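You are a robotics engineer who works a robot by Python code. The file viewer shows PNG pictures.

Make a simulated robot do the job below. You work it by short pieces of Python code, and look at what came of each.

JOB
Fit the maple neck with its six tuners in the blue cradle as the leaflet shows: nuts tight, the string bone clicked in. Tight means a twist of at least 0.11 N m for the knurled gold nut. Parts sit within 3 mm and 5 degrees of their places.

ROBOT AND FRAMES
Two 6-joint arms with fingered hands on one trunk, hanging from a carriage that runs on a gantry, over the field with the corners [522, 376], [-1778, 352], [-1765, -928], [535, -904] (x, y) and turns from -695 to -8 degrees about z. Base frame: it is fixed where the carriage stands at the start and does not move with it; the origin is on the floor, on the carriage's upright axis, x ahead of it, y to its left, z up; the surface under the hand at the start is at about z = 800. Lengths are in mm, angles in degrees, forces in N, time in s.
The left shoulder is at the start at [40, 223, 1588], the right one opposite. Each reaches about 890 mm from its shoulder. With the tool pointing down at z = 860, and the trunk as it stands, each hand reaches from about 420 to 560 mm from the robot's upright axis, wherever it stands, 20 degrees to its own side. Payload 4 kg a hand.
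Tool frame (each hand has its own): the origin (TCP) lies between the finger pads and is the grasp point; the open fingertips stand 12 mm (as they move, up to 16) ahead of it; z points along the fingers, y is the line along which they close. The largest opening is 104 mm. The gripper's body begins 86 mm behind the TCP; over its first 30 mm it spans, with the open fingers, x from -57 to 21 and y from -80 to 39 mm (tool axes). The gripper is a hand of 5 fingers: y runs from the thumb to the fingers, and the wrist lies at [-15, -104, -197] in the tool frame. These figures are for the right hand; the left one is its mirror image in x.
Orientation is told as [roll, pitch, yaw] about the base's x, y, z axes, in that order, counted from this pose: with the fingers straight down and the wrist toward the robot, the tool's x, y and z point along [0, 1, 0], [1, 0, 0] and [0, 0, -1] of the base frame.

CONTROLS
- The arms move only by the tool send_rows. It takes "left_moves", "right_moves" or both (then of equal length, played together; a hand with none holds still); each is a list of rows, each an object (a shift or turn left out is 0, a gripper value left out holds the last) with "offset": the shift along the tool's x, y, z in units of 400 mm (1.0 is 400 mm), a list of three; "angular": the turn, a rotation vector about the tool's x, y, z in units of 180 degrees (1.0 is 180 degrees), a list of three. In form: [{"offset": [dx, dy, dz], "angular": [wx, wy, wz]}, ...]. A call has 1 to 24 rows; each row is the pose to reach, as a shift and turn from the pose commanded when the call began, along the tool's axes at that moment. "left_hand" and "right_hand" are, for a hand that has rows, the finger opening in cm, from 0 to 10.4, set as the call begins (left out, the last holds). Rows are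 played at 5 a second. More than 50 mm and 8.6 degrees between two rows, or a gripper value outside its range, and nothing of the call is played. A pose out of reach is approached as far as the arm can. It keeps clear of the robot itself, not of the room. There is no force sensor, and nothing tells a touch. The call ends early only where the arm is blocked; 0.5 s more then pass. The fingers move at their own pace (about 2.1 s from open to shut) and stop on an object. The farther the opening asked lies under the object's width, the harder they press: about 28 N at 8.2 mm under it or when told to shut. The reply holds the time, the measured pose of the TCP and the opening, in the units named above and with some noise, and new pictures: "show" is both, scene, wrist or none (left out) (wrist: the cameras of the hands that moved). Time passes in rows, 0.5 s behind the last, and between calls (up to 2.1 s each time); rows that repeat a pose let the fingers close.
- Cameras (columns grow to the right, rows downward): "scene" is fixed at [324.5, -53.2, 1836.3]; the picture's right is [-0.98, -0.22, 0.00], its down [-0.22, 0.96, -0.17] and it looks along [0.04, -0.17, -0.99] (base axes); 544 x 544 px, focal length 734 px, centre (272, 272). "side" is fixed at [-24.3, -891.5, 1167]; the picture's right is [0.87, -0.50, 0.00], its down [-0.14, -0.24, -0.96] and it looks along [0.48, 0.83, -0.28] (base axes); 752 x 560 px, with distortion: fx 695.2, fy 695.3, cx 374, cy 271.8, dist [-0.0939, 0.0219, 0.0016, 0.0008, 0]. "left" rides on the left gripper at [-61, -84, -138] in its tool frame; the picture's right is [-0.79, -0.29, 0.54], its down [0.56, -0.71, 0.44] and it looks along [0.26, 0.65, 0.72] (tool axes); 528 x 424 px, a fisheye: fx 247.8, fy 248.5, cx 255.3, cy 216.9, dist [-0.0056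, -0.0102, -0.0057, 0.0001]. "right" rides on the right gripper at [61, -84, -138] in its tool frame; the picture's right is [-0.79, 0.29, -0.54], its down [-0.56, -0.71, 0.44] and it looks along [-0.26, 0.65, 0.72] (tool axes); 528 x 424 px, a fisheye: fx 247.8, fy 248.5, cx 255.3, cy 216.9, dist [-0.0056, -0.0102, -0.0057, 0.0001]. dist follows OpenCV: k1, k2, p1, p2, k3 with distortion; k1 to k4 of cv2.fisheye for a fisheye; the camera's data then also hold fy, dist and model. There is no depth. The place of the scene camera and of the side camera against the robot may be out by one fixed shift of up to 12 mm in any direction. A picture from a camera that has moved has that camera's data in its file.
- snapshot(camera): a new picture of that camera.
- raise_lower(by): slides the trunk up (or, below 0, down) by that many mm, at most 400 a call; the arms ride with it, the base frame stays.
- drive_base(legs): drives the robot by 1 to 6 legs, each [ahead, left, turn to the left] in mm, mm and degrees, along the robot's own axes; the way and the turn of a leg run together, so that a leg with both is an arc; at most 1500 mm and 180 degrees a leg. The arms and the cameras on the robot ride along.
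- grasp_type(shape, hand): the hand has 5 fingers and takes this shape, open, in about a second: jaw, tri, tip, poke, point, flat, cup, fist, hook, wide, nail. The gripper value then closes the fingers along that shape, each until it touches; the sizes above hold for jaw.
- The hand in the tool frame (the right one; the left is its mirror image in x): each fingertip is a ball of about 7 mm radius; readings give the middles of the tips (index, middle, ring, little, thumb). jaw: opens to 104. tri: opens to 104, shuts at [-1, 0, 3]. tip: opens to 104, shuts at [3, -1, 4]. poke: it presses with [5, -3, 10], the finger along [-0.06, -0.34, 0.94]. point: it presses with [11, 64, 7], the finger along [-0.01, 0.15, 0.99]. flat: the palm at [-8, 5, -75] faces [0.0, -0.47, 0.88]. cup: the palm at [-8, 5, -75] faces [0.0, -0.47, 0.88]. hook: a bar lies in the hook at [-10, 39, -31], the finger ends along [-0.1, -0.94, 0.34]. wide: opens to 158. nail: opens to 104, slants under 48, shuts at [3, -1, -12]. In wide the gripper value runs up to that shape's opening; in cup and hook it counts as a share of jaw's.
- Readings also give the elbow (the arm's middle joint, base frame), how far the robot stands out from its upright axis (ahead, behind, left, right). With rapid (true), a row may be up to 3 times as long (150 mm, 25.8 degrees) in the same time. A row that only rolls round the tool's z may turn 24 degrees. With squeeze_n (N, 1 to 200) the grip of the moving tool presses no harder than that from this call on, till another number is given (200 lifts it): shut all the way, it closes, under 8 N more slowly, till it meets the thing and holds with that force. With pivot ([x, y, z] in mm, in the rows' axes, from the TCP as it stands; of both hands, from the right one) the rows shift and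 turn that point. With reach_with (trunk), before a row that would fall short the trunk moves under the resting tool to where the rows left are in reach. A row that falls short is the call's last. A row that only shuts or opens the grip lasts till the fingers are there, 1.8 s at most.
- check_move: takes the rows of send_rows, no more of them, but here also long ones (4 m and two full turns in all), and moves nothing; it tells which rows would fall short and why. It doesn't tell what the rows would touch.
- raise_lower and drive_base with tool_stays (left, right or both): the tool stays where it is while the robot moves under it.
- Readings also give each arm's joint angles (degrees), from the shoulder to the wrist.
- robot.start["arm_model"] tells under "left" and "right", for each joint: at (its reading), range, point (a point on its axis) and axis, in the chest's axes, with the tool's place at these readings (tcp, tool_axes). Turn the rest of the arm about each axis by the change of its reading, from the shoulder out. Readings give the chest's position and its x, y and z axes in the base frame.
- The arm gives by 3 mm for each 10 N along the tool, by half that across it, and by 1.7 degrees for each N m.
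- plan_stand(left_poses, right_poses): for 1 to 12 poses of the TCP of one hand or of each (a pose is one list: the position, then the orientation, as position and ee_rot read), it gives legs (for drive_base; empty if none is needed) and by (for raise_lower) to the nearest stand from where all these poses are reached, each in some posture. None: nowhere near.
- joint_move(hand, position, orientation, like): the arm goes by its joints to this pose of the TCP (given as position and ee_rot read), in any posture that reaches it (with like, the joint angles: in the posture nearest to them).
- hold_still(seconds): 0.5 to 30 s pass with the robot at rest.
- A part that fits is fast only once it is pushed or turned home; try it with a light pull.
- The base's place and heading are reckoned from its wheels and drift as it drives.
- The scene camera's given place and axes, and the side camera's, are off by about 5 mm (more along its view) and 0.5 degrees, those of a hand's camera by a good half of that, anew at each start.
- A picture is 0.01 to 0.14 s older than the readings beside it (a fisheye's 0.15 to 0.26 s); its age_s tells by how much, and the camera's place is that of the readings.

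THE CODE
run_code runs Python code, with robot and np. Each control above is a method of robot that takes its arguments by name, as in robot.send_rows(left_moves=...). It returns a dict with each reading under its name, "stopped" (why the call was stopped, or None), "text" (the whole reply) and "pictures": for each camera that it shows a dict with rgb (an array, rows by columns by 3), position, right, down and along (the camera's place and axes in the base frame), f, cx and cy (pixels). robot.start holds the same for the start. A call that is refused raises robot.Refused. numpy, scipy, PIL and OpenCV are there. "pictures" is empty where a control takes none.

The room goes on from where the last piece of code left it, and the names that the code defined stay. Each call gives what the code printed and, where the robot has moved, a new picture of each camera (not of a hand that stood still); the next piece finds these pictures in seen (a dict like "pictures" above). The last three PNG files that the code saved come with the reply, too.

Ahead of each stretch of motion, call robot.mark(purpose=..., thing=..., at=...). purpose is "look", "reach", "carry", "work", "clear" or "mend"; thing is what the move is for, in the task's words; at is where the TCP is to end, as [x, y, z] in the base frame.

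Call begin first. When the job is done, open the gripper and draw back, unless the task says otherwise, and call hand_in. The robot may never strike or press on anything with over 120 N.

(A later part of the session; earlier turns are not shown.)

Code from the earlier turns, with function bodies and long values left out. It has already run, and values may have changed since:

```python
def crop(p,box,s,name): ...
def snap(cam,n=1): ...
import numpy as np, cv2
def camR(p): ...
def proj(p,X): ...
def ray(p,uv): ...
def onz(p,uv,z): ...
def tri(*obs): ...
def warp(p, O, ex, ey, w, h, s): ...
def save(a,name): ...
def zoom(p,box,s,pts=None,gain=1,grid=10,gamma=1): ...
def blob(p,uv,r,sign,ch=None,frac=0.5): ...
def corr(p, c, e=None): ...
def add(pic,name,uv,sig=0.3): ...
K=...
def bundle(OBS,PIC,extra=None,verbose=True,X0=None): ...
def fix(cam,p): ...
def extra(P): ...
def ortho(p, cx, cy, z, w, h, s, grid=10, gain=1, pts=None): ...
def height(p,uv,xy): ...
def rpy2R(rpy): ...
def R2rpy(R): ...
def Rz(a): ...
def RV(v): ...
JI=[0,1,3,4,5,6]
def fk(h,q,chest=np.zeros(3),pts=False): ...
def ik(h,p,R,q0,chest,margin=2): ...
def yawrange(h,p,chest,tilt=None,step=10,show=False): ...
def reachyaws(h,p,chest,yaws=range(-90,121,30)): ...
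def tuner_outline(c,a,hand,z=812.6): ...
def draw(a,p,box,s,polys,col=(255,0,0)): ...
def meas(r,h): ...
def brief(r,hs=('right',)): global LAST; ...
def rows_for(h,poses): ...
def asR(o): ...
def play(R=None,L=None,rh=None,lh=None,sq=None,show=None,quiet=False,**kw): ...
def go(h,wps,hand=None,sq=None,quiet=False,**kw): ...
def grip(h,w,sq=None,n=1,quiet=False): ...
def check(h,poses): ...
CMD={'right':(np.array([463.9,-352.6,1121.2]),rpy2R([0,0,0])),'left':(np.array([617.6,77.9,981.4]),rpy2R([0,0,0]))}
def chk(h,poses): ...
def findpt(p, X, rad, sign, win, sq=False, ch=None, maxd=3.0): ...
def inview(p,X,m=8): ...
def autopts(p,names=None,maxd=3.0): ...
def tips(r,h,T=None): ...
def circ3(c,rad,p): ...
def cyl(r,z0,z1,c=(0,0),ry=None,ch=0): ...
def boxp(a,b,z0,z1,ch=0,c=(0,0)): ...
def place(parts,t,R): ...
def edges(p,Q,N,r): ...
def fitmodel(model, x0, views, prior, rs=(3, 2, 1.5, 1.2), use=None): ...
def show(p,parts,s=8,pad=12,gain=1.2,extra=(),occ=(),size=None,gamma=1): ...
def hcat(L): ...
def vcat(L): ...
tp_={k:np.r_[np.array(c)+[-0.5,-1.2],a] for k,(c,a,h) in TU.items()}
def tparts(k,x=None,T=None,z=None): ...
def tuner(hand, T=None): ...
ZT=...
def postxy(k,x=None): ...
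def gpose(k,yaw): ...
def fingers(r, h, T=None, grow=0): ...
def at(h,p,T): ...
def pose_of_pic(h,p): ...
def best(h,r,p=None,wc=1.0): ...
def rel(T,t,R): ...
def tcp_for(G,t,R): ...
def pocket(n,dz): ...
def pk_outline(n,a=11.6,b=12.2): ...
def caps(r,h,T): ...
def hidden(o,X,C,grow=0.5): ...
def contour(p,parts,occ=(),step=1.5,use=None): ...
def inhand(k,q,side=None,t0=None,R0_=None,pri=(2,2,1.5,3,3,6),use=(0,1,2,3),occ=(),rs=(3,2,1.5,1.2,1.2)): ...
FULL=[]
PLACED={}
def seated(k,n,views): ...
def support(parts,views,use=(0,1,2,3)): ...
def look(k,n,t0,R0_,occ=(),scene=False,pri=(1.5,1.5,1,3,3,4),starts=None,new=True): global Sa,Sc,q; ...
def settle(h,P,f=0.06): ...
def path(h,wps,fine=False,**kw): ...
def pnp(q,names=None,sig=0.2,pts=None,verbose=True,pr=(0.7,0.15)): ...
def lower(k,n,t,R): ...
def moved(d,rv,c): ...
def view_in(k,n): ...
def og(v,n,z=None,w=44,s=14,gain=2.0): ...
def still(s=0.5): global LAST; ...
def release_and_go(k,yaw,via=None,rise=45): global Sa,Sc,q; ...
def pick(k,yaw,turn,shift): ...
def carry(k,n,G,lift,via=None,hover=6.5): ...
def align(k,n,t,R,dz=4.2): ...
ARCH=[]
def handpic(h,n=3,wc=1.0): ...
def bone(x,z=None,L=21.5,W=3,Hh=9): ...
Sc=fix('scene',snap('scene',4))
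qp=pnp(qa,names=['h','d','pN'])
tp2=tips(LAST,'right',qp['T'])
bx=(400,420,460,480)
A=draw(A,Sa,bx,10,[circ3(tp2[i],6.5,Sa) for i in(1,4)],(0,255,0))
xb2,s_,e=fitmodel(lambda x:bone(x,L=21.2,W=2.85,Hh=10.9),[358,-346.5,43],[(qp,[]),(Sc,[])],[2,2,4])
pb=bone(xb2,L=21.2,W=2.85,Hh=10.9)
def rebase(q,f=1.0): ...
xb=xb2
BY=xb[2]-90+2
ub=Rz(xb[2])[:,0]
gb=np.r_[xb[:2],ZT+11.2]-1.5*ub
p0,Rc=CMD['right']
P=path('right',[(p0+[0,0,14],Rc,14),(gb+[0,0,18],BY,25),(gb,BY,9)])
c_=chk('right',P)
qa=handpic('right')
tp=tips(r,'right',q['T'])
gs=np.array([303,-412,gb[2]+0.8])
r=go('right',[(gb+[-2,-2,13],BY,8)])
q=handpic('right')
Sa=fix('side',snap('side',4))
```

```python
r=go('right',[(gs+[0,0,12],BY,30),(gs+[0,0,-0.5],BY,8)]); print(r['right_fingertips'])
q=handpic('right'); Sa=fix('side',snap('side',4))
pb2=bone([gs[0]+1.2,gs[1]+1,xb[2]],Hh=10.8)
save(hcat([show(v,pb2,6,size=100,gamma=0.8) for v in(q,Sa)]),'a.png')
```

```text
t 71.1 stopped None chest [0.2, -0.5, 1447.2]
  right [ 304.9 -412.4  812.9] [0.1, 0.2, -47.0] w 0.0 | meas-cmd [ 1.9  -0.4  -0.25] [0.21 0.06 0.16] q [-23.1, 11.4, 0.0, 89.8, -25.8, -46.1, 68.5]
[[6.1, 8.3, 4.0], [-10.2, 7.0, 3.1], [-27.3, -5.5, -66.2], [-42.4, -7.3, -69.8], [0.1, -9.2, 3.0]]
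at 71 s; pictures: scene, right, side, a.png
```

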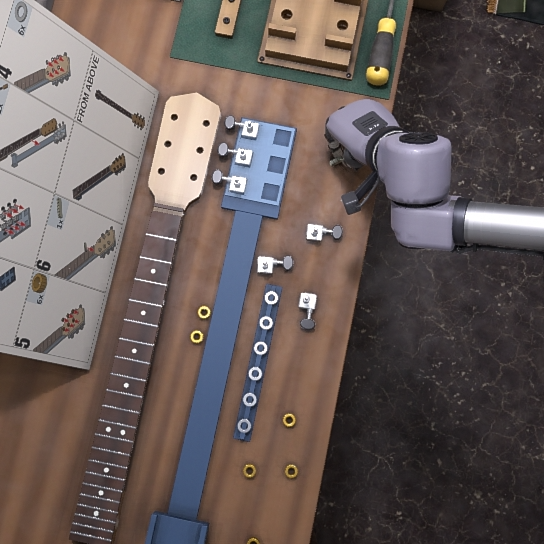

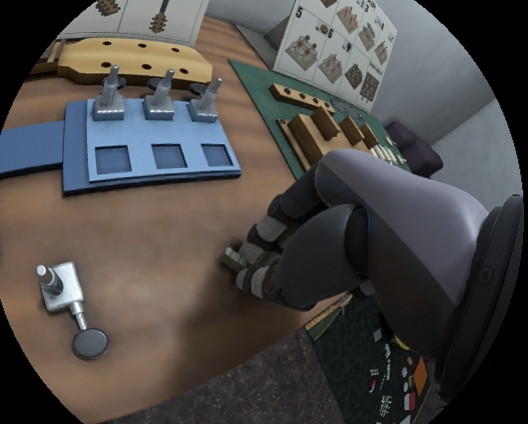

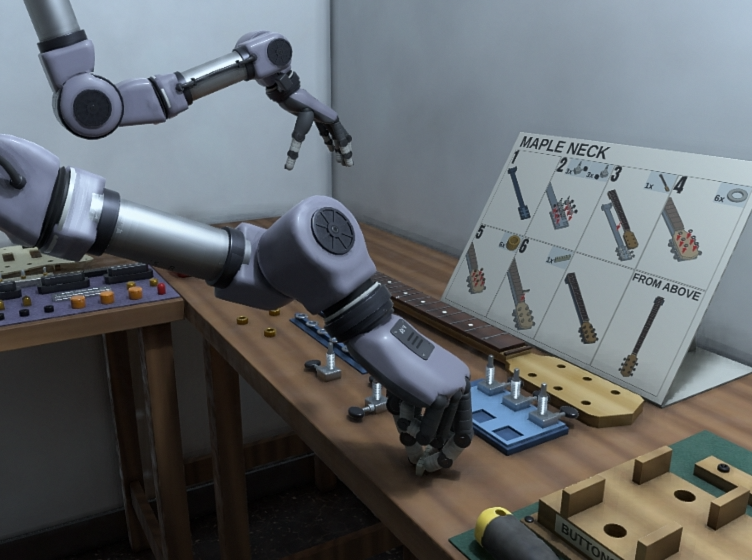

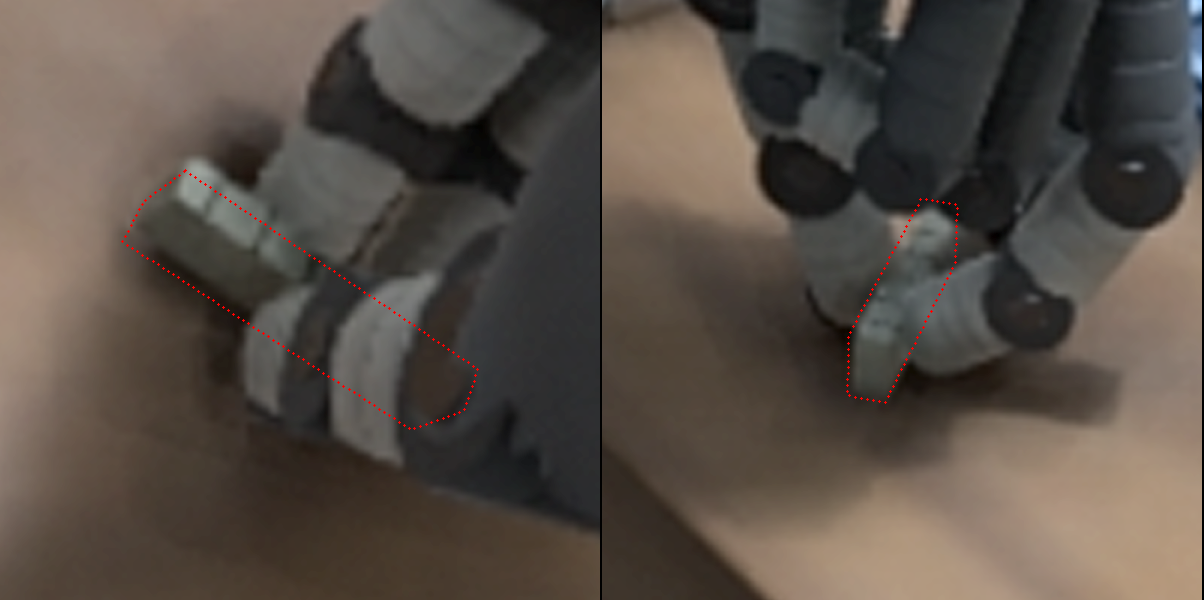

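```python
def ontool(p,uv,T,x):
    o=T[1].T@(p['position']-T[0]); d=T[1].T@ray(p,uv); return o+d*(x-o[0])/d[0]
uv=proj(Sa,np.vstack(pb2)); c_=(uv.min(0)+uv.max(0))/2-50; T=meas(LAST,'right')
for n,z,x in (('mid DIP',(1028-602,305),-17),('mid PIP',(1130-602,180),-18),('ring PIP',(985-602,195),-38),('little PIP',(895-602,170),-56),('thumb IP',(803-602,165),-9),('mid tip',(940-602,335),-10)):
    print(n,ontool(Sa,c_+np.array(z)/6,T,x))
save(zoom(Sa,(360,330,490,490),7,gamma=0.7),'a.png')
```

```text
mid DIP [-17.    21.64  -7.27]
mid PIP [-18.    36.4  -31.91]
ring PIP [-38.    18.43 -37.54]
little PIP [-56.     8.9  -50.02]
thumb IP [ -9.   -15.97 -20.64]
mid tip [-10.     6.76   4.93]
at 71 s; pictures: a.png
```

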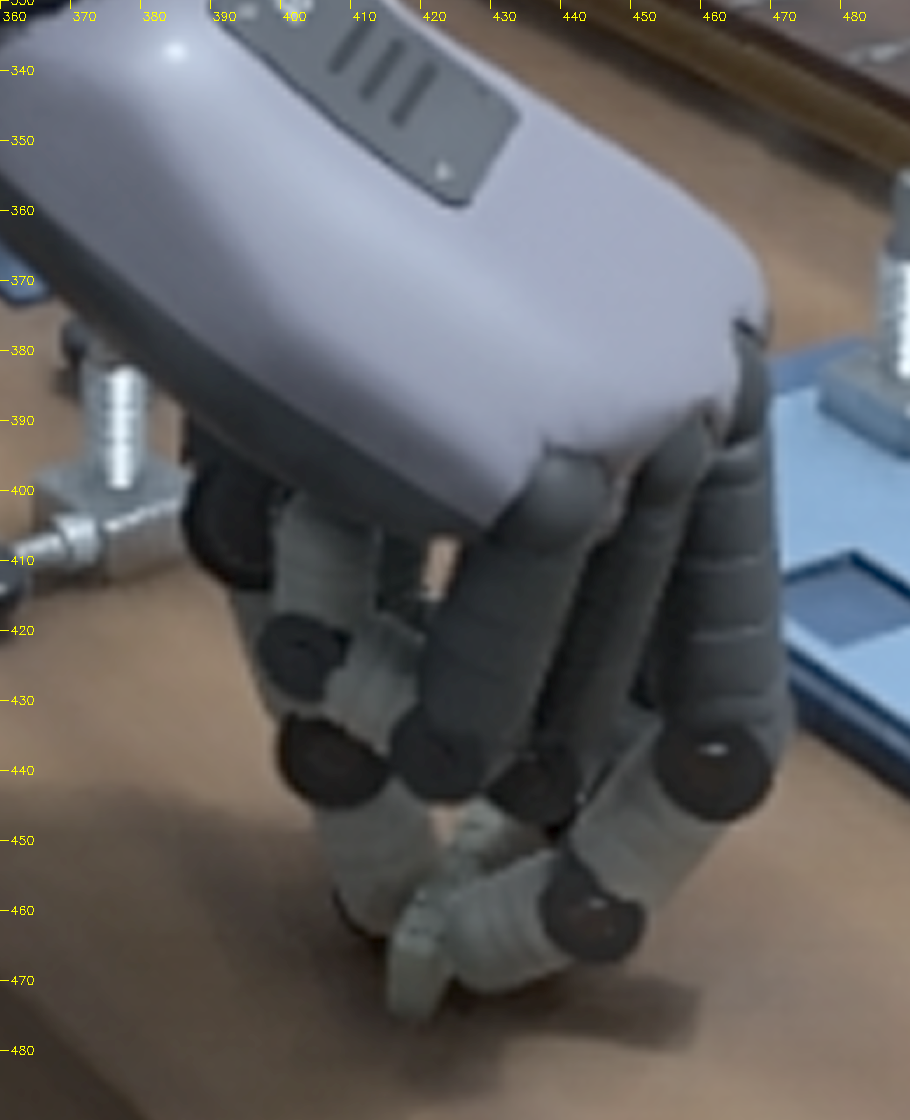

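```python
CMD['right']=(CMD['right'][0]+[0.2,0.1,-0.6],CMD['right'][1])
def ori(yaw,pitch=-5): return rpy2R([0,pitch,yaw])
GOFF=np.array([-2.4,0.0,3.6])
def gpose(k,yaw): return np.r_[postxy(k),ZT+23.5]-ori(yaw)@GOFF
def release_and_go(k,yaw,via=None,rise=45,op=24,thing='tuner',op0=None):
    g=gpose(k,yaw); p0,Rc=CMD['right']
    P=path('right',[(p0+[0,0,rise],Rc,22)]+(via or [])+[(g+[0,0,50],ori(yaw),40),(g+[0,0,33],ori(yaw),16)])
    c=chk('right',(P+[(g+[0,0,15],ori(yaw)),(g,ori(yaw))])[-24:]); assert c.startswith('every'),c
    robot.mark(purpose='clear',thing=thing,at=(p0+[0,0,rise]).tolist())
    grip('right',op0 or op,sq=10,quiet=True)
    if op0: play(R=P[:3],quiet=True); P=P[3:]
    robot.mark(purpose='reach',thing='tuner',at=g.tolist())
    r=play(R=settle('right',P),rh=op)
    global q,Sa,Sc
    q=pnp(handpic('right'),names=['h','d']+[p for p in K if p not in FULL]); Sa=fix('side',snap('side',4)); Sc=fix('scene',snap('scene',3))
    F=caps(r,'right',q['T'])
    x,s_,e=fitmodel(lambda x:tparts(k,x),tp_[k],[(q,F)],[1,1,2],use=[0,1,2,3]); print(k,x,x-tp_[k],s_)
    return x,show(q,tparts(k,x),5,size=80,gamma=0.8,occ=F)
x,im=release_and_go('T4',4,thing='string bone',rise=25,via=[([318,-335,880],ori(-8),40)])
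xb,s_,e=fitmodel(lambda x:bone(x,L=21.2,W=2.85,Hh=10.9),[gs[0]+1.5,gs[1]+1,41],[(Sa,[]),(Sc,caps(LAST,'right',q['T']))],[3,3,5]); print(xb,s_,e)
pb=bone(xb,L=21.2,W=2.85,Hh=10.9)
save(hcat([im,show(Sa,pb,5,size=80),show(Sc,pb,8,size=50)]),'a.png')
```

```text
t 75.3 stopped None chest [0.1, -0.5, 1447.2]
  right [ 322.9 -286.1  859.5] [0.0, -5.2, 3.7] w 23.1 | meas-cmd [ 0.48  0.59 -2.24] [ 0.01 -0.2  -0.3 ] q [-28.8, 5.0, 0.0, 109.3, 6.7, -38.4, -3.3]
pnp 6 [ 0.42  0.39  0.14  0.05 -0.04 -0.07] rms 0.08 tcp-cmd [ 0.3   0.73 -1.13]
T4 [ 322.32 -292.33  183.52] [-0.53 -1.06 -1.06] [0.1  0.11 0.3 ]
[ 304.85 -412.16   39.43] [0.17 0.16 0.3 ] 0.6095795065969335
at 75 s; pictures: scene, right, side, a.png
```

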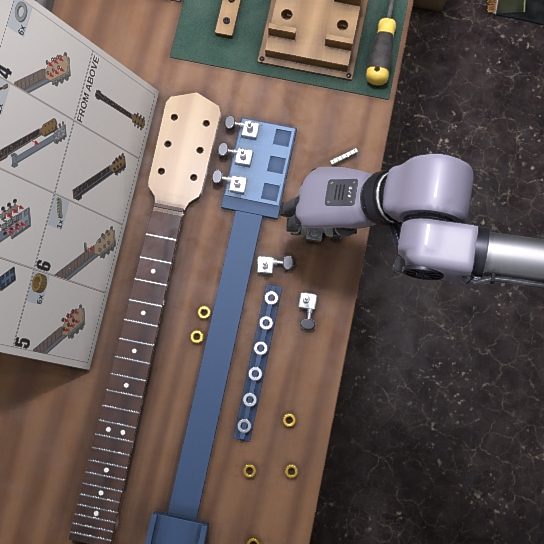

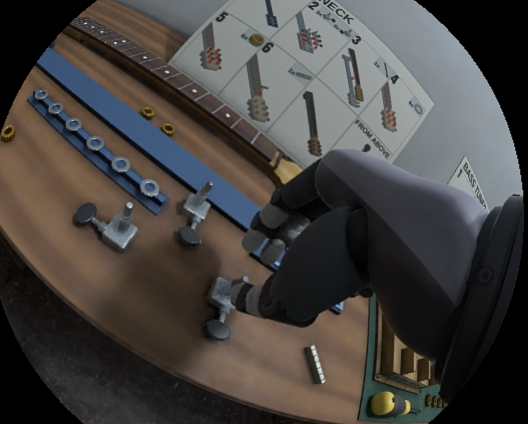

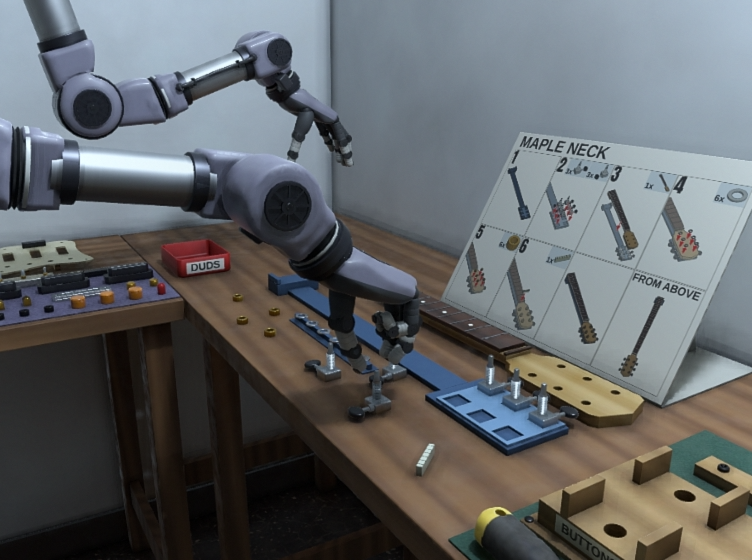

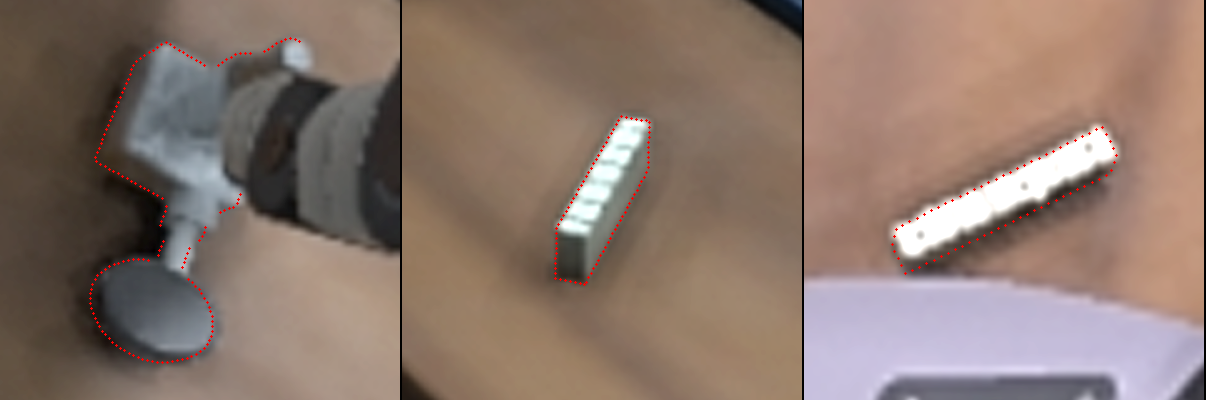

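```python
tp_['T4']=x
rebase(q,1.0); CMD['right']=(CMD['right'][0]+[0,0,-1.2],CMD['right'][1])
def pick(k,yaw,turn=(0,0,-2),shift=(0,0,-0.5)):
    g=gpose(k,yaw); robot.mark(purpose='reach',thing='tuner',at=g.tolist())
    go('right',[(g,ori(yaw),15)],quiet=True)
    r=grip('right',0,sq=10); print(r['right_fingertips'])
    Rk=Rz(tp_[k][2]); M=RV(Rz(yaw)@np.array(turn,float)); t0=np.r_[tp_[k][:2],ZT]; c=np.r_[postxy(k),ZT+23]
    return rel(CMD['right'],c+M@(t0-c)+Rz(yaw)@np.array(shift,float),M@Rk)
def tilted(n,dz,off=1.1,tilt=4.5):
    t,R=pocket(n,dz); return t+[off,-off,0],RV([-tilt,-tilt,0])@R
def carry(k,n,G,lift,via=None,hover=9):
    Tg=tcp_for(G,*tilted(n,hover)); p0,Rc=CMD['right']
    robot.mark(purpose='carry',thing='tuner',at=tcp_for(G,*pocket(n,0))[0].tolist())
    top=np.r_[Tg[0][:2],p0[2]+lift]
    P=path('right',[(p0+[0,0,lift],Rc,22)]+(via or [])+[(top,Tg[1],40),(Tg[0],Tg[1],14)])
    c=chk('right',P[:24]); assert c.startswith('every'),c
    play(R=P,quiet=True); r=still(); brief(r); print(r['right_fingertips'])
    t,R=look(k,n,*tilted(n,hover),pri=(2,2,1.5,3,3,5))
    save(hcat([og(q,n),og(Sa,n,gain=1.6)]),'b.png'); return t,R
G=pick('T4',4)
t,R=carry('T4','pN1',G,34)
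```

```text
t 77.8 stopped None chest [0.2, -0.4, 1447.1]
  right [ 322.1 -288.6  829.2] [0.1, -5.1, 4.3] w 1.7 | meas-cmd [ 0.16 -0.85  0.46] [ 0.11 -0.09  0.31] q [-27.0, 5.1, 0.0, 102.5, 8.5, -33.5, -5.4]
[[5.8, 9.2, 3.8], [-9.9, 7.0, 4.0], [-26.2, -6.9, -55.8], [-42.0, -8.7, -63.5], [-0.3, -7.6, 3.4]]
t 80.3 stopped None chest [0.2, -0.4, 1447.2]
  right [ 395.7 -416.1  844.9] [-4.6, -9.2, 3.8] w 1.6 | meas-cmd [-1.77 -1.73 -0.54] [0.19 0.04 0.15] q [-17.9, 22.3, 0.0, 91.7, 18.9, -27.3, -2.1]
[[5.8, 9.2, 3.8], [-9.7, 5.7, 2.5], [-27.8, -4.3, -65.8], [-42.9, -6.6, -70.9], [-0.3, -7.0, 3.6]]
pnp 10 [-0.13 -0.61 -0.58  0.03  0.02 -0.02] rms 0.06 tcp-cmd [-1.67 -1.61 -1.36]
  97 [ 0.76  0.05  0.13 -1.1   1.67  5.87] [0.11 0.13 0.15 0.54 0.26 0.28]
  96 [ 0.7   0.05  0.24 -1.31  1.54  5.72] [0.11 0.14 0.15 0.5  0.27 0.29]
  96 [ 0.71  0.01  0.19 -1.51  1.64  5.68] [0.11 0.13 0.15 0.5  0.27 0.29]
  95 [ 0.74 -0.01  0.2  -1.61  1.57  5.64] [0.11 0.13 0.15 0.49 0.27 0.29]
off [ 1.86 -1.05  9.13] turn [-5.36 -3.06  5.97]
at 80 s; pictures: scene, right, side, a.png, b.png
```

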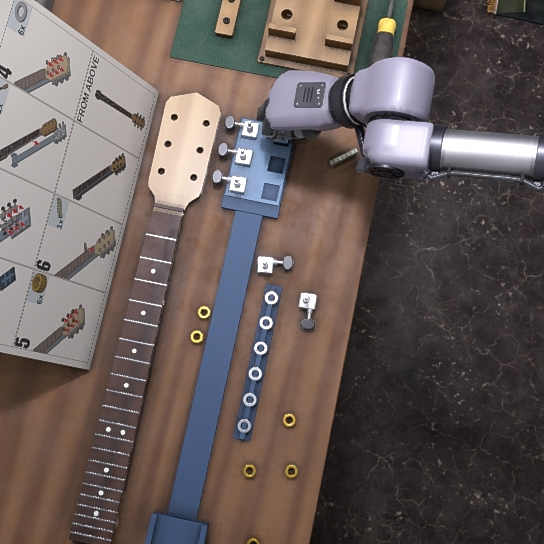

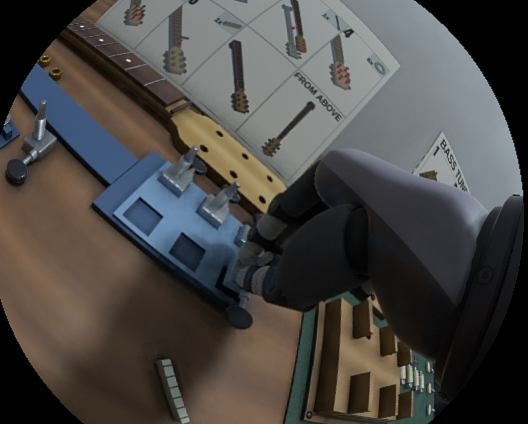

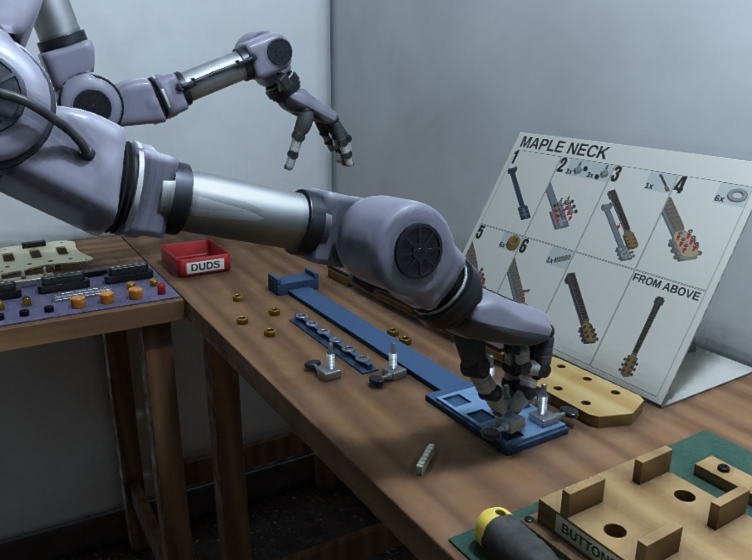

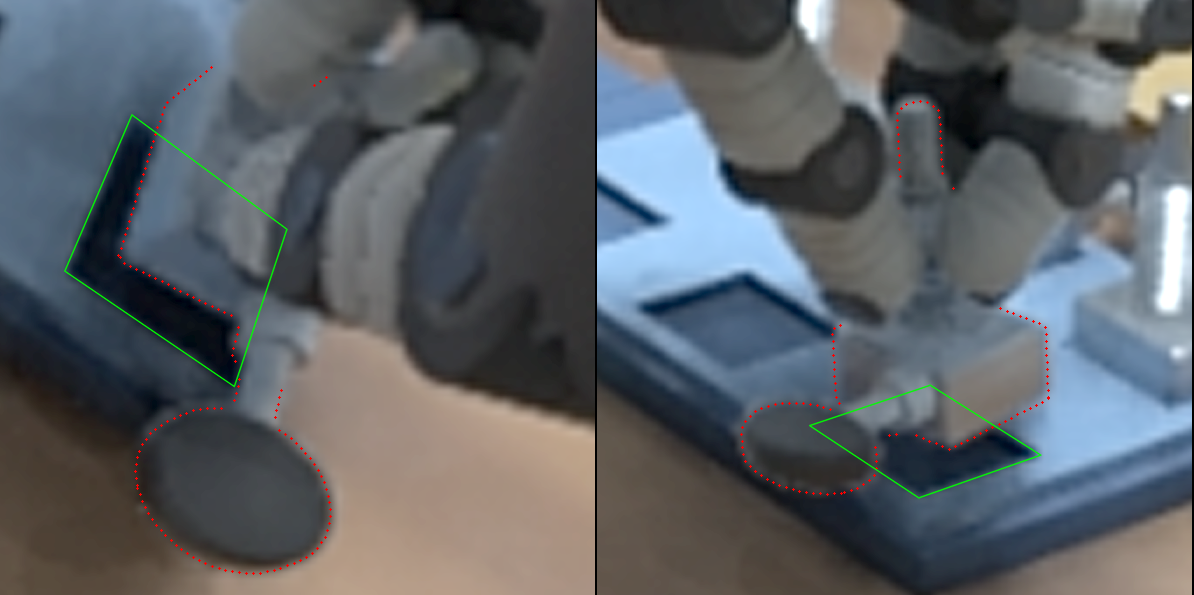

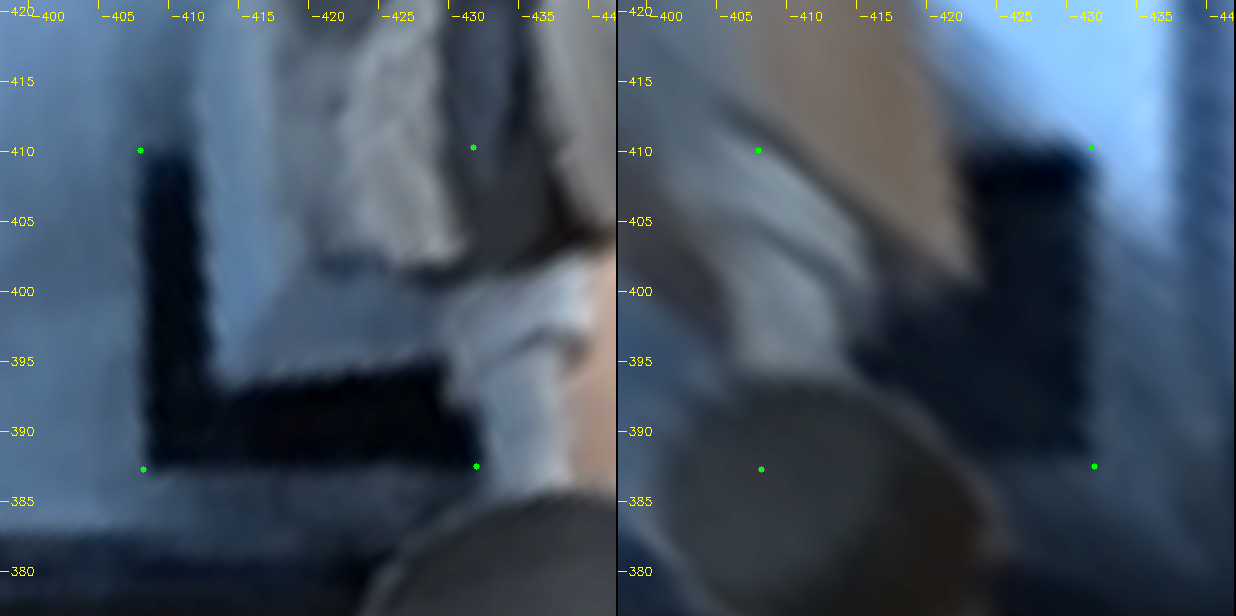

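```python
def align(k,n,t,R,dz=5.2):
    G=rel(CMD['right'],t,R); Tg=tcp_for(G,*tilted(n,dz))
    go('right',[(Tg[0],Tg[1],8)],w=4,quiet=True); brief(still())
    t,R=look(k,n,*tilted(n,dz),starts=[[0,0,0],[2,2,0],[-2,2,0],[2,-2,0],[-2,-2,0]])
    save(hcat([og(q,n),og(Sa,n,gain=1.6)]),'b.png'); return t,R
t,R=align('T4','pN1',t,R)
```

```text
t 81.7 stopped None chest [0.2, -0.4, 1447.2]
  right [ 396.  -416.7  842.3] [-3.8, -10.7, -2.3] w 1.6 | meas-cmd [-0.6  -2.09  0.75] [-0.09  0.22  0.06] q [-18.0, 20.0, 0.0, 89.6, 8.6, -24.4, 9.6]
pnp 7 [-0.36 -1.31 -0.59 -0.05  0.11 -0.09] rms 0.07 tcp-cmd [-0.65 -2.33 -0.37]
  98 [ 1.2  -1.56  0.53 -3.73  2.01 -1.81] [0.1  0.13 0.13 0.47 0.28 0.28]
  98 [ 1.22 -1.56  0.54 -3.65  1.9  -1.79] [0.1  0.13 0.13 0.47 0.28 0.28]
  98 [ 1.2  -1.53  0.56 -3.6   1.97 -1.76] [0.1  0.14 0.13 0.48 0.28 0.28]
  97 [ 1.21 -1.54  0.55 -3.67  1.96 -1.77] [0.1  0.13 0.13 0.47 0.28 0.28]
off [ 2.3  -2.66  5.73] turn [-8.3  -2.42 -1.58]
at 82 s; pictures: scene, right, side, a.png, b.png
```

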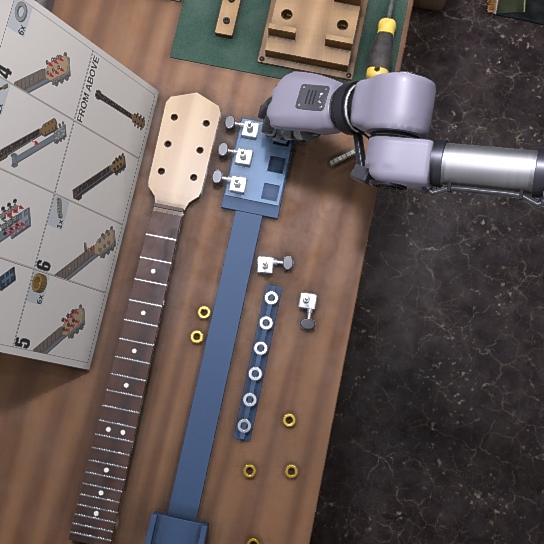

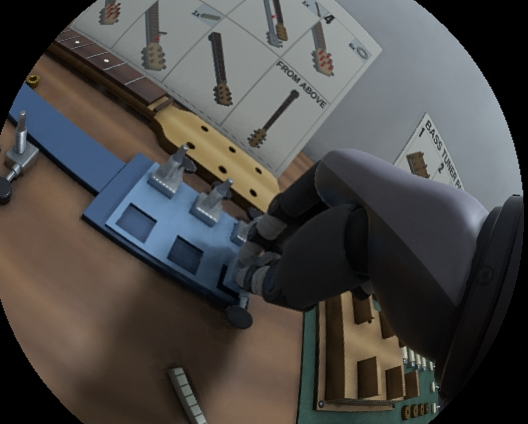

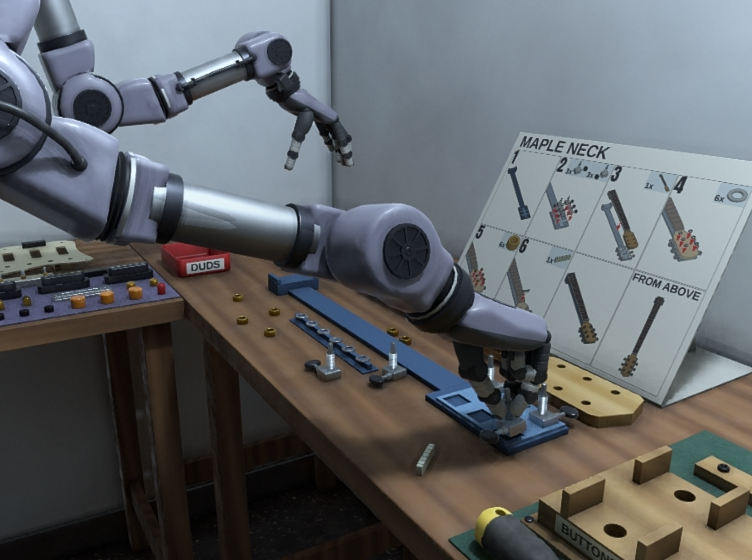

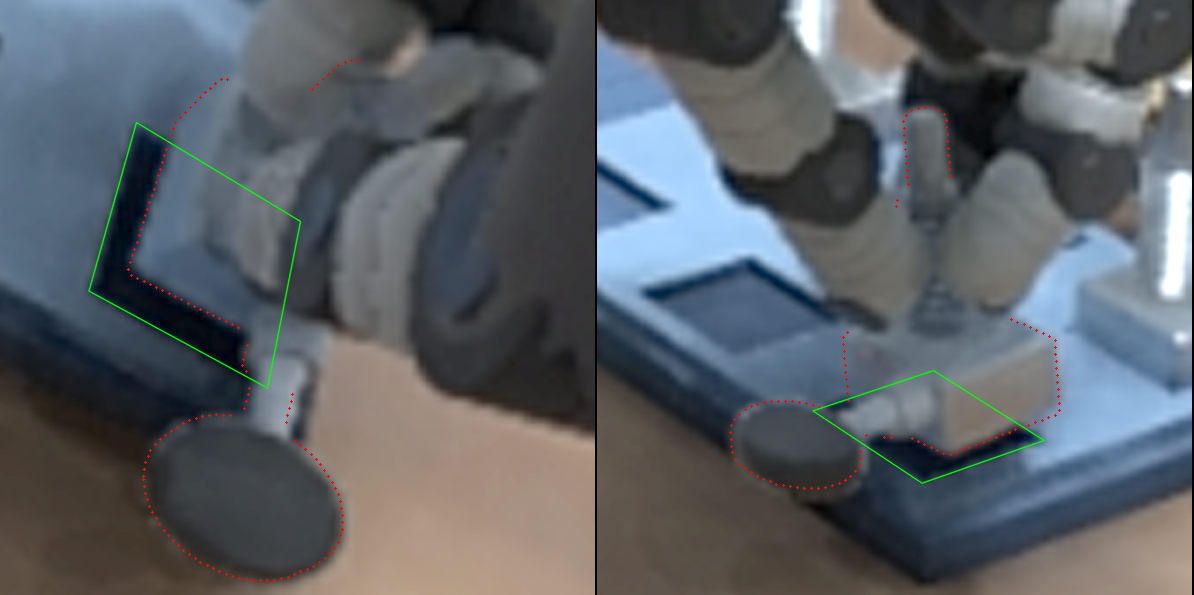

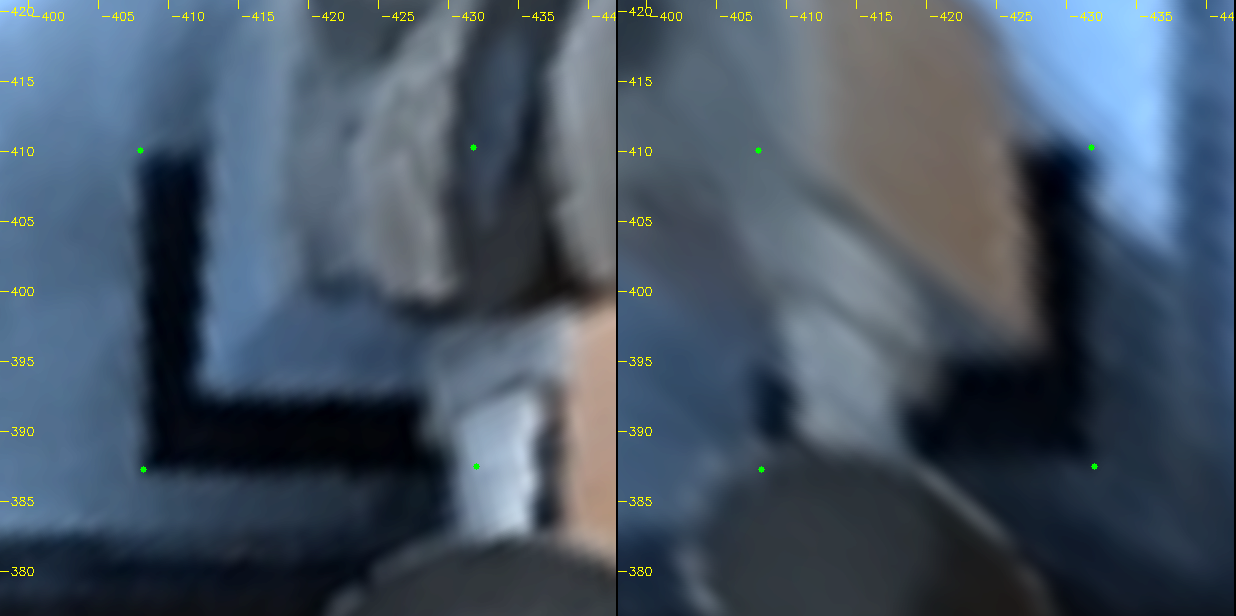

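```python
def dip(k,n,t,R,over=1.1):
    G=rel(CMD['right'],t,R); tt,RR=pocket(n,0)
    S_=[(1.3,4.4,4.5),(1.0,3.5,4.5),(0.0,3.3,4.5),(-over,3.1,4.5),(-over,2.6,3.6),(-0.8,1.6,2.0),(-0.4,0.5,0.6),(-0.2,-0.3,0)]
    P=[tcp_for(G,*tilted(n,z,o,a)) for o,z,a in S_]
    play(R=P,quiet=True); brief(still()); view_in(k,n)
t=t+[0.3,0,0]; R=RV([1.2,-0.5,0.3])@R
dip('T4','pN1',t,R)
```

```text
t 84.1 stopped None chest [0.2, -0.4, 1447.2]
  right [ 396.2 -417.1  836.2] [3.3, -7.6, -1.9] w 2.1 | meas-cmd [ 1.17 -1.92 -0.31] [-0.06  0.11  0.27] q [-16.7, 24.0, 0.0, 89.7, 26.8, -28.5, 0.8]
pnp 8 [-0.15 -0.17 -0.61 -0.09  0.08 -0.02] rms 0.04 tcp-cmd [ 0.37 -1.46 -0.7 ]
at 84 s; pictures: scene, right, side, a.png
```

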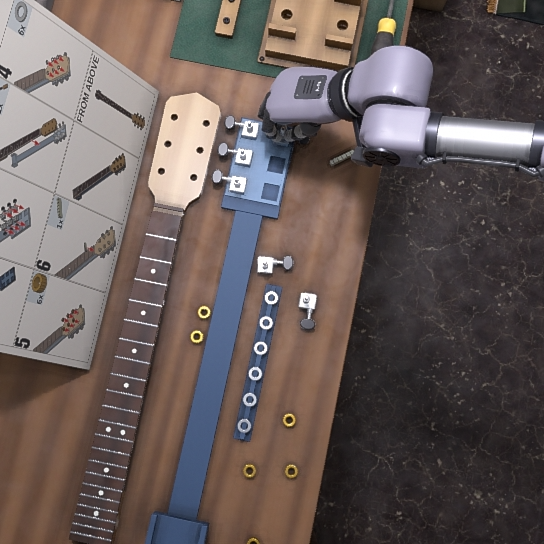

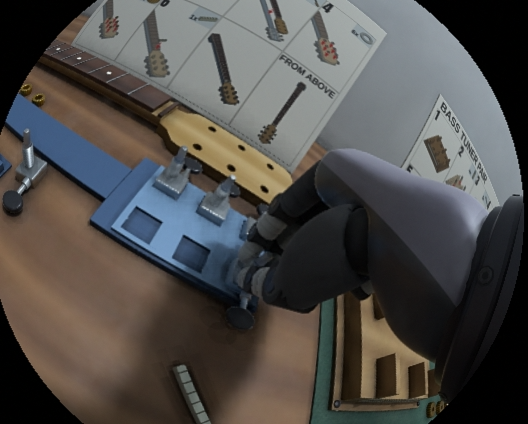

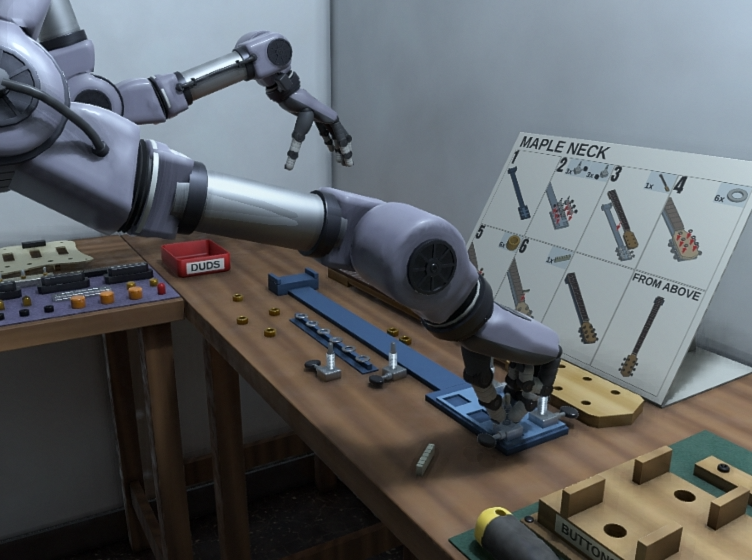

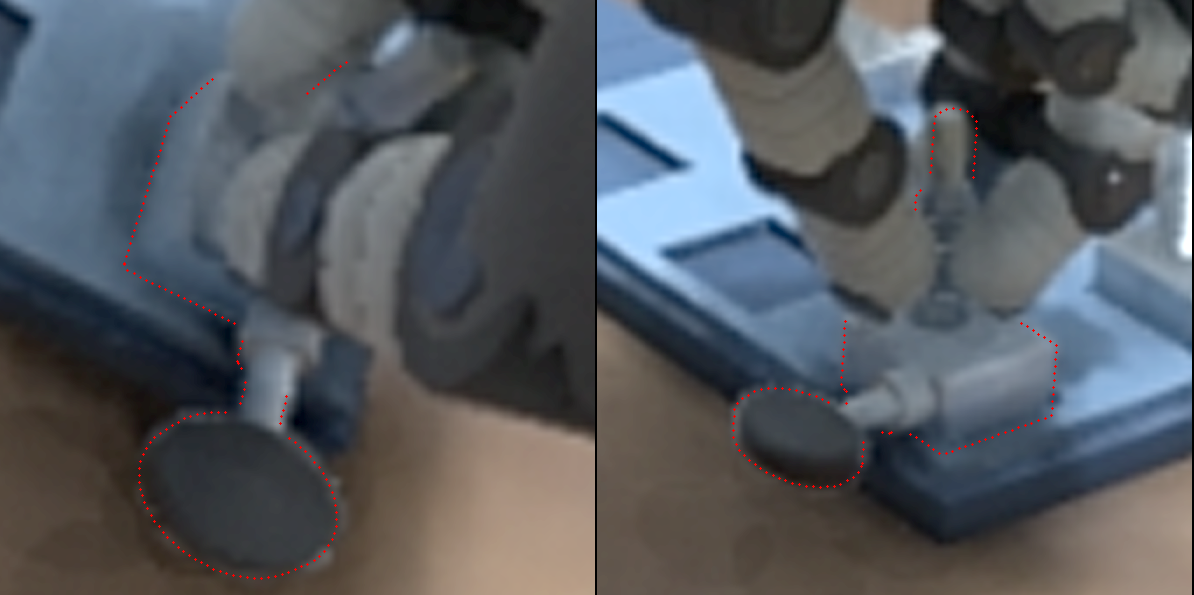

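```python
FULL.append('pN1'); PLACED['T4']=place(tuner('L'),*pocket('pN1',0))
CMD['right']=(CMD['right'][0]+[0,-0.8,0],CMD['right'][1])
qn=np.array(LAST['right_joint angles']); CH=np.array([0,0,1447.2])
def canreach(h,p,R,via=None):
    poses=(via or [])+[(np.array(p,float),R)]
    t=robot.check_move(**{h+'_moves':rows_for(h,poses)})['text'].split('\n')[0]; return t
for k,ys in(('T5',[9,20]),('T6',[-30,-15,0,15,30,45])):
    for y in ys:
        g=gpose(k,y); qq,e=ik('right',g,ori(y),qn,CH)
        print(k,y,qq[JI],round(e,1),canreach('right',g,ori(y),[(CMD['right'][0]+[0,0,45],CMD['right'][1]),(g+[0,0,60],ori(y))])[:150])
```

```text
T5 9 [-17.21  -4.33  97.21   6.   -38.82 -15.11] 0.0 every row is in reach
T5 20 [-16.24  -0.14  98.48  19.23 -43.67 -29.43] 0.0 every row is in reach
T6 -30 [-26.69 -19.99  89.99 -59.68 -31.6   58.46] 0.0 right hand would fall short: row 2, 3 (row 2: the arm would meet the robot's body; short by 73.0 mm and 9.0 degrees; another posture of the arm reache
T6 -15 [-27.84 -18.21  95.08 -37.16 -27.14  27.6 ] 0.0 right hand would fall short: row 2, 3 (row 2: the arm would meet the robot's body; short by 58.0 mm and 4.0 degrees; another posture of the arm reache
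T6 0 [-27.95 -14.71 101.2   -9.73 -31.    -5.5 ] 0.0 right hand would fall short: row 2, 3 (row 2: the arm would meet the robot's body; short by 37.0 mm and 1.0 degrees; the last pose is in reach with th
T6 15 [-27.16  -8.9  105.    10.59 -38.5  -27.91] 0.0 right hand would fall short: row 2 (row 2: the arm would meet the robot's body; short by 6.0 mm and 0.0 degrees; another posture of the arm reaches th
T6 30 [-25.29  -2.7  106.26  25.53 -46.8  -43.87] 0.0 every row is in reach
T6 45 [-22.26   2.6  105.51  36.86 -55.73 -57.06] 0.0 every row is in reach
at 84 s; pictures: scene, side
```

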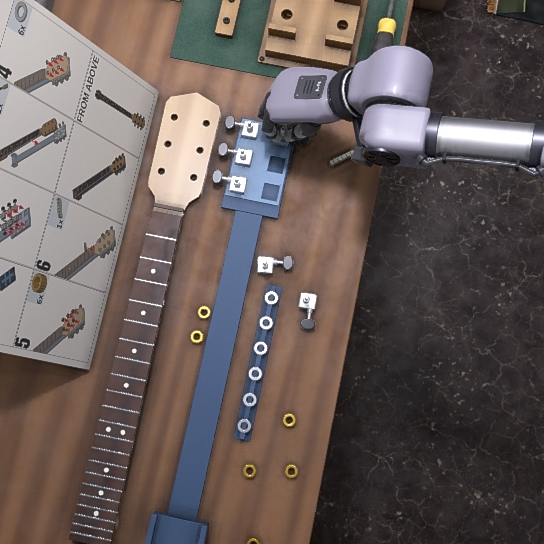

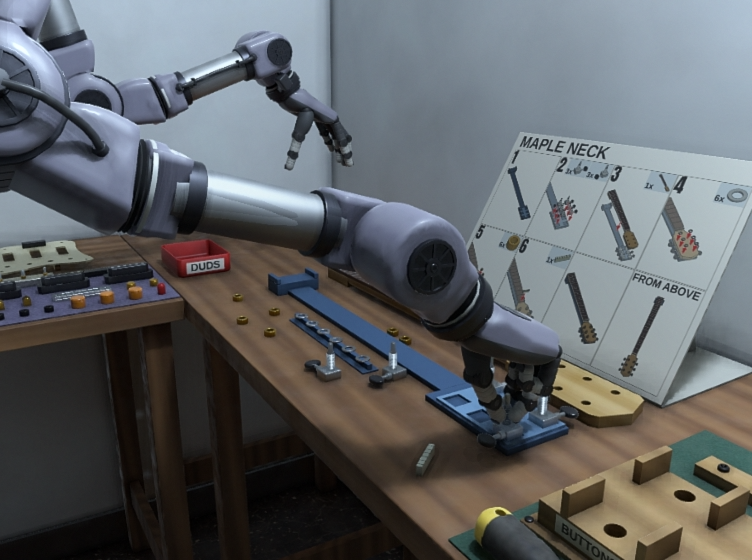

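```python
x,im=release_and_go('T5',9,rise=42,op0=16,via=[([392,-350,885],ori(4),40)])
A=seated('T4','pN1',[Sa,Sc]); save(hcat(A+[im]),'a.png')
```

```text
t 88.2 stopped None chest [0.2, -0.4, 1447.2]
  right [ 379.2 -225.3  864.6] [0.1, -5.0, 8.9] w 23.0 | meas-cmd [-1.97  0.1   2.86] [ 0.1   0.02 -0.09] q [-18.7, -4.8, 0.0, 105.0, 5.2, -45.0, -14.6]
pnp 10 [-0.27  0.12  0.14  0.02 -0.09  0.06] rms 0.07 tcp-cmd [-1.45 -0.44  1.56]
T5 [ 381.75 -229.99  187.81] [-0.22 -0.06 -1.35] [0.1  0.09 0.29]
seated T4 [-0.46  0.65  0.94  1.08  0.94  2.05] [0.35 0.56 1.21 1.79 1.74 0.81] 0.56
at 88 s; pictures: scene, right, side, a.png
```

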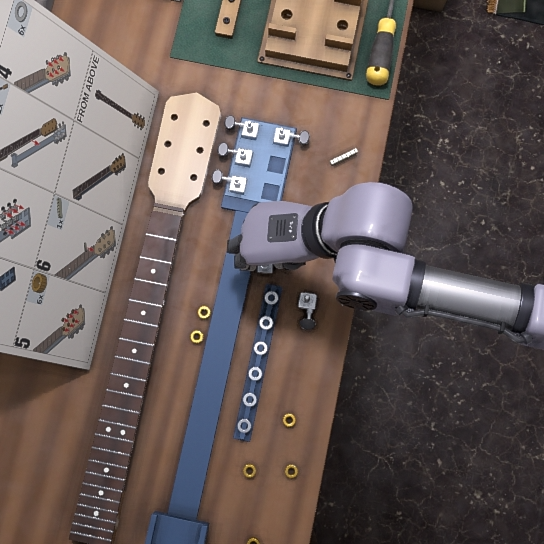

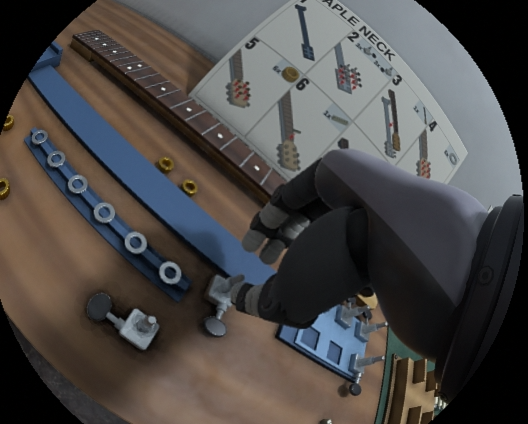

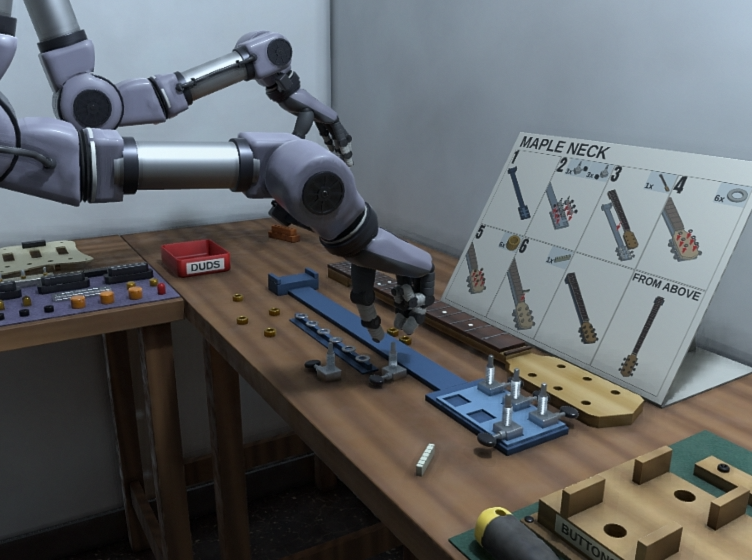

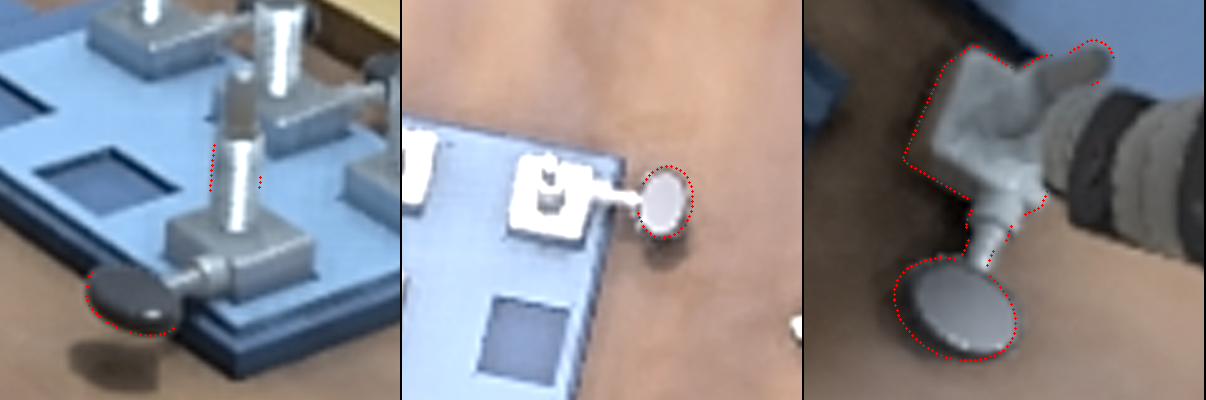

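```python
tp_['T5']=x
PLACED['T4']=place(tuner('L'),*pocket('pN1',0)); PLACED['T1']=place(tuner('R'),*pocket('pF2',0)); PLACED['T2']=place(tuner('R'),*pocket('pF1',0))
def pick(k,yaw,err,turn=(0,0,2),shift=(0,0,-0.5),err2=(0,0,0)):
    g=gpose(k,yaw); robot.mark(purpose='reach',thing='tuner',at=g.tolist())
    go('right',[(g-np.array(err),ori(yaw),15)],quiet=True)
    r=grip('right',0,sq=10); print(r['right_fingertips'])
    Rk=Rz(tp_[k][2]); M=RV(Rz(yaw)@np.array(turn,float)); t0=np.r_[tp_[k][:2],ZT]; c=np.r_[postxy(k),ZT+23]
    return rel((g-np.array(err2),ori(yaw)),c+M@(t0-c)+Rz(yaw)@np.array(shift,float),M@Rk)
G=pick('T5',9,[-1.1,-0.3,1.8],turn=(-1,1.5,2),err2=(0,-0.5,0.3))
t,R=carry('T5','pN2',G,34)
```

```text
t 91.2 stopped None chest [0.2, -0.4, 1447.1]
  right [ 381.8 -224.8  827.9] [0.1, -5.1, 8.9] w 0.1 | meas-cmd [-0.3   0.36  0.96] [ 0.11 -0.08 -0.09] q [-17.2, -4.3, 0.0, 97.2, 6.1, -38.8, -15.1]
[[5.4, 4.7, 4.4], [-9.5, 6.0, 4.0], [-25.5, -6.4, -61.0], [-41.9, -9.3, -65.7], [1.2, -9.9, 2.8]]
t 93.9 stopped None chest [0.2, -0.4, 1447.2]
  right [ 396.7 -373.7  847.4] [-3.5, -11.0, 0.3] w 0.1 | meas-cmd [-0.5  -1.73  2.24] [ 0.02 -0.02 -0.08] q [-18.7, 15.0, 0.0, 93.6, 7.4, -26.8, 4.8]
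[[5.4, 4.7, 4.4], [-10.2, 6.5, 4.5], [-27.3, -4.3, -65.8], [-43.5, -7.8, -71.2], [1.2, -9.9, 2.8]]
pnp 7 [-0.17 -0.21 -0.46  0.01 -0.   -0.06] rms 0.07 tcp-cmd [-0.88 -0.92  0.3 ]
  104 [-0.81  0.73  0.67  0.31  0.31 -4.45] [0.1  0.16 0.16 0.59 0.29 0.3 ]
  104 [-0.77  0.74  0.66  0.35  0.25 -4.41] [0.1  0.16 0.16 0.6  0.29 0.3 ]
  103 [-0.81  0.7   0.65  0.16  0.35 -4.52] [0.1  0.16 0.16 0.59 0.29 0.3 ]
  103 [-0.7   0.83  0.82  0.94 -0.16 -4.21] [0.1  0.16 0.16 0.61 0.3  0.31]
off [ 0.29 -0.37  9.67] turn [-4.36 -4.01 -4.45]
at 94 s; pictures: scene, right, side, a.png, b.png
```

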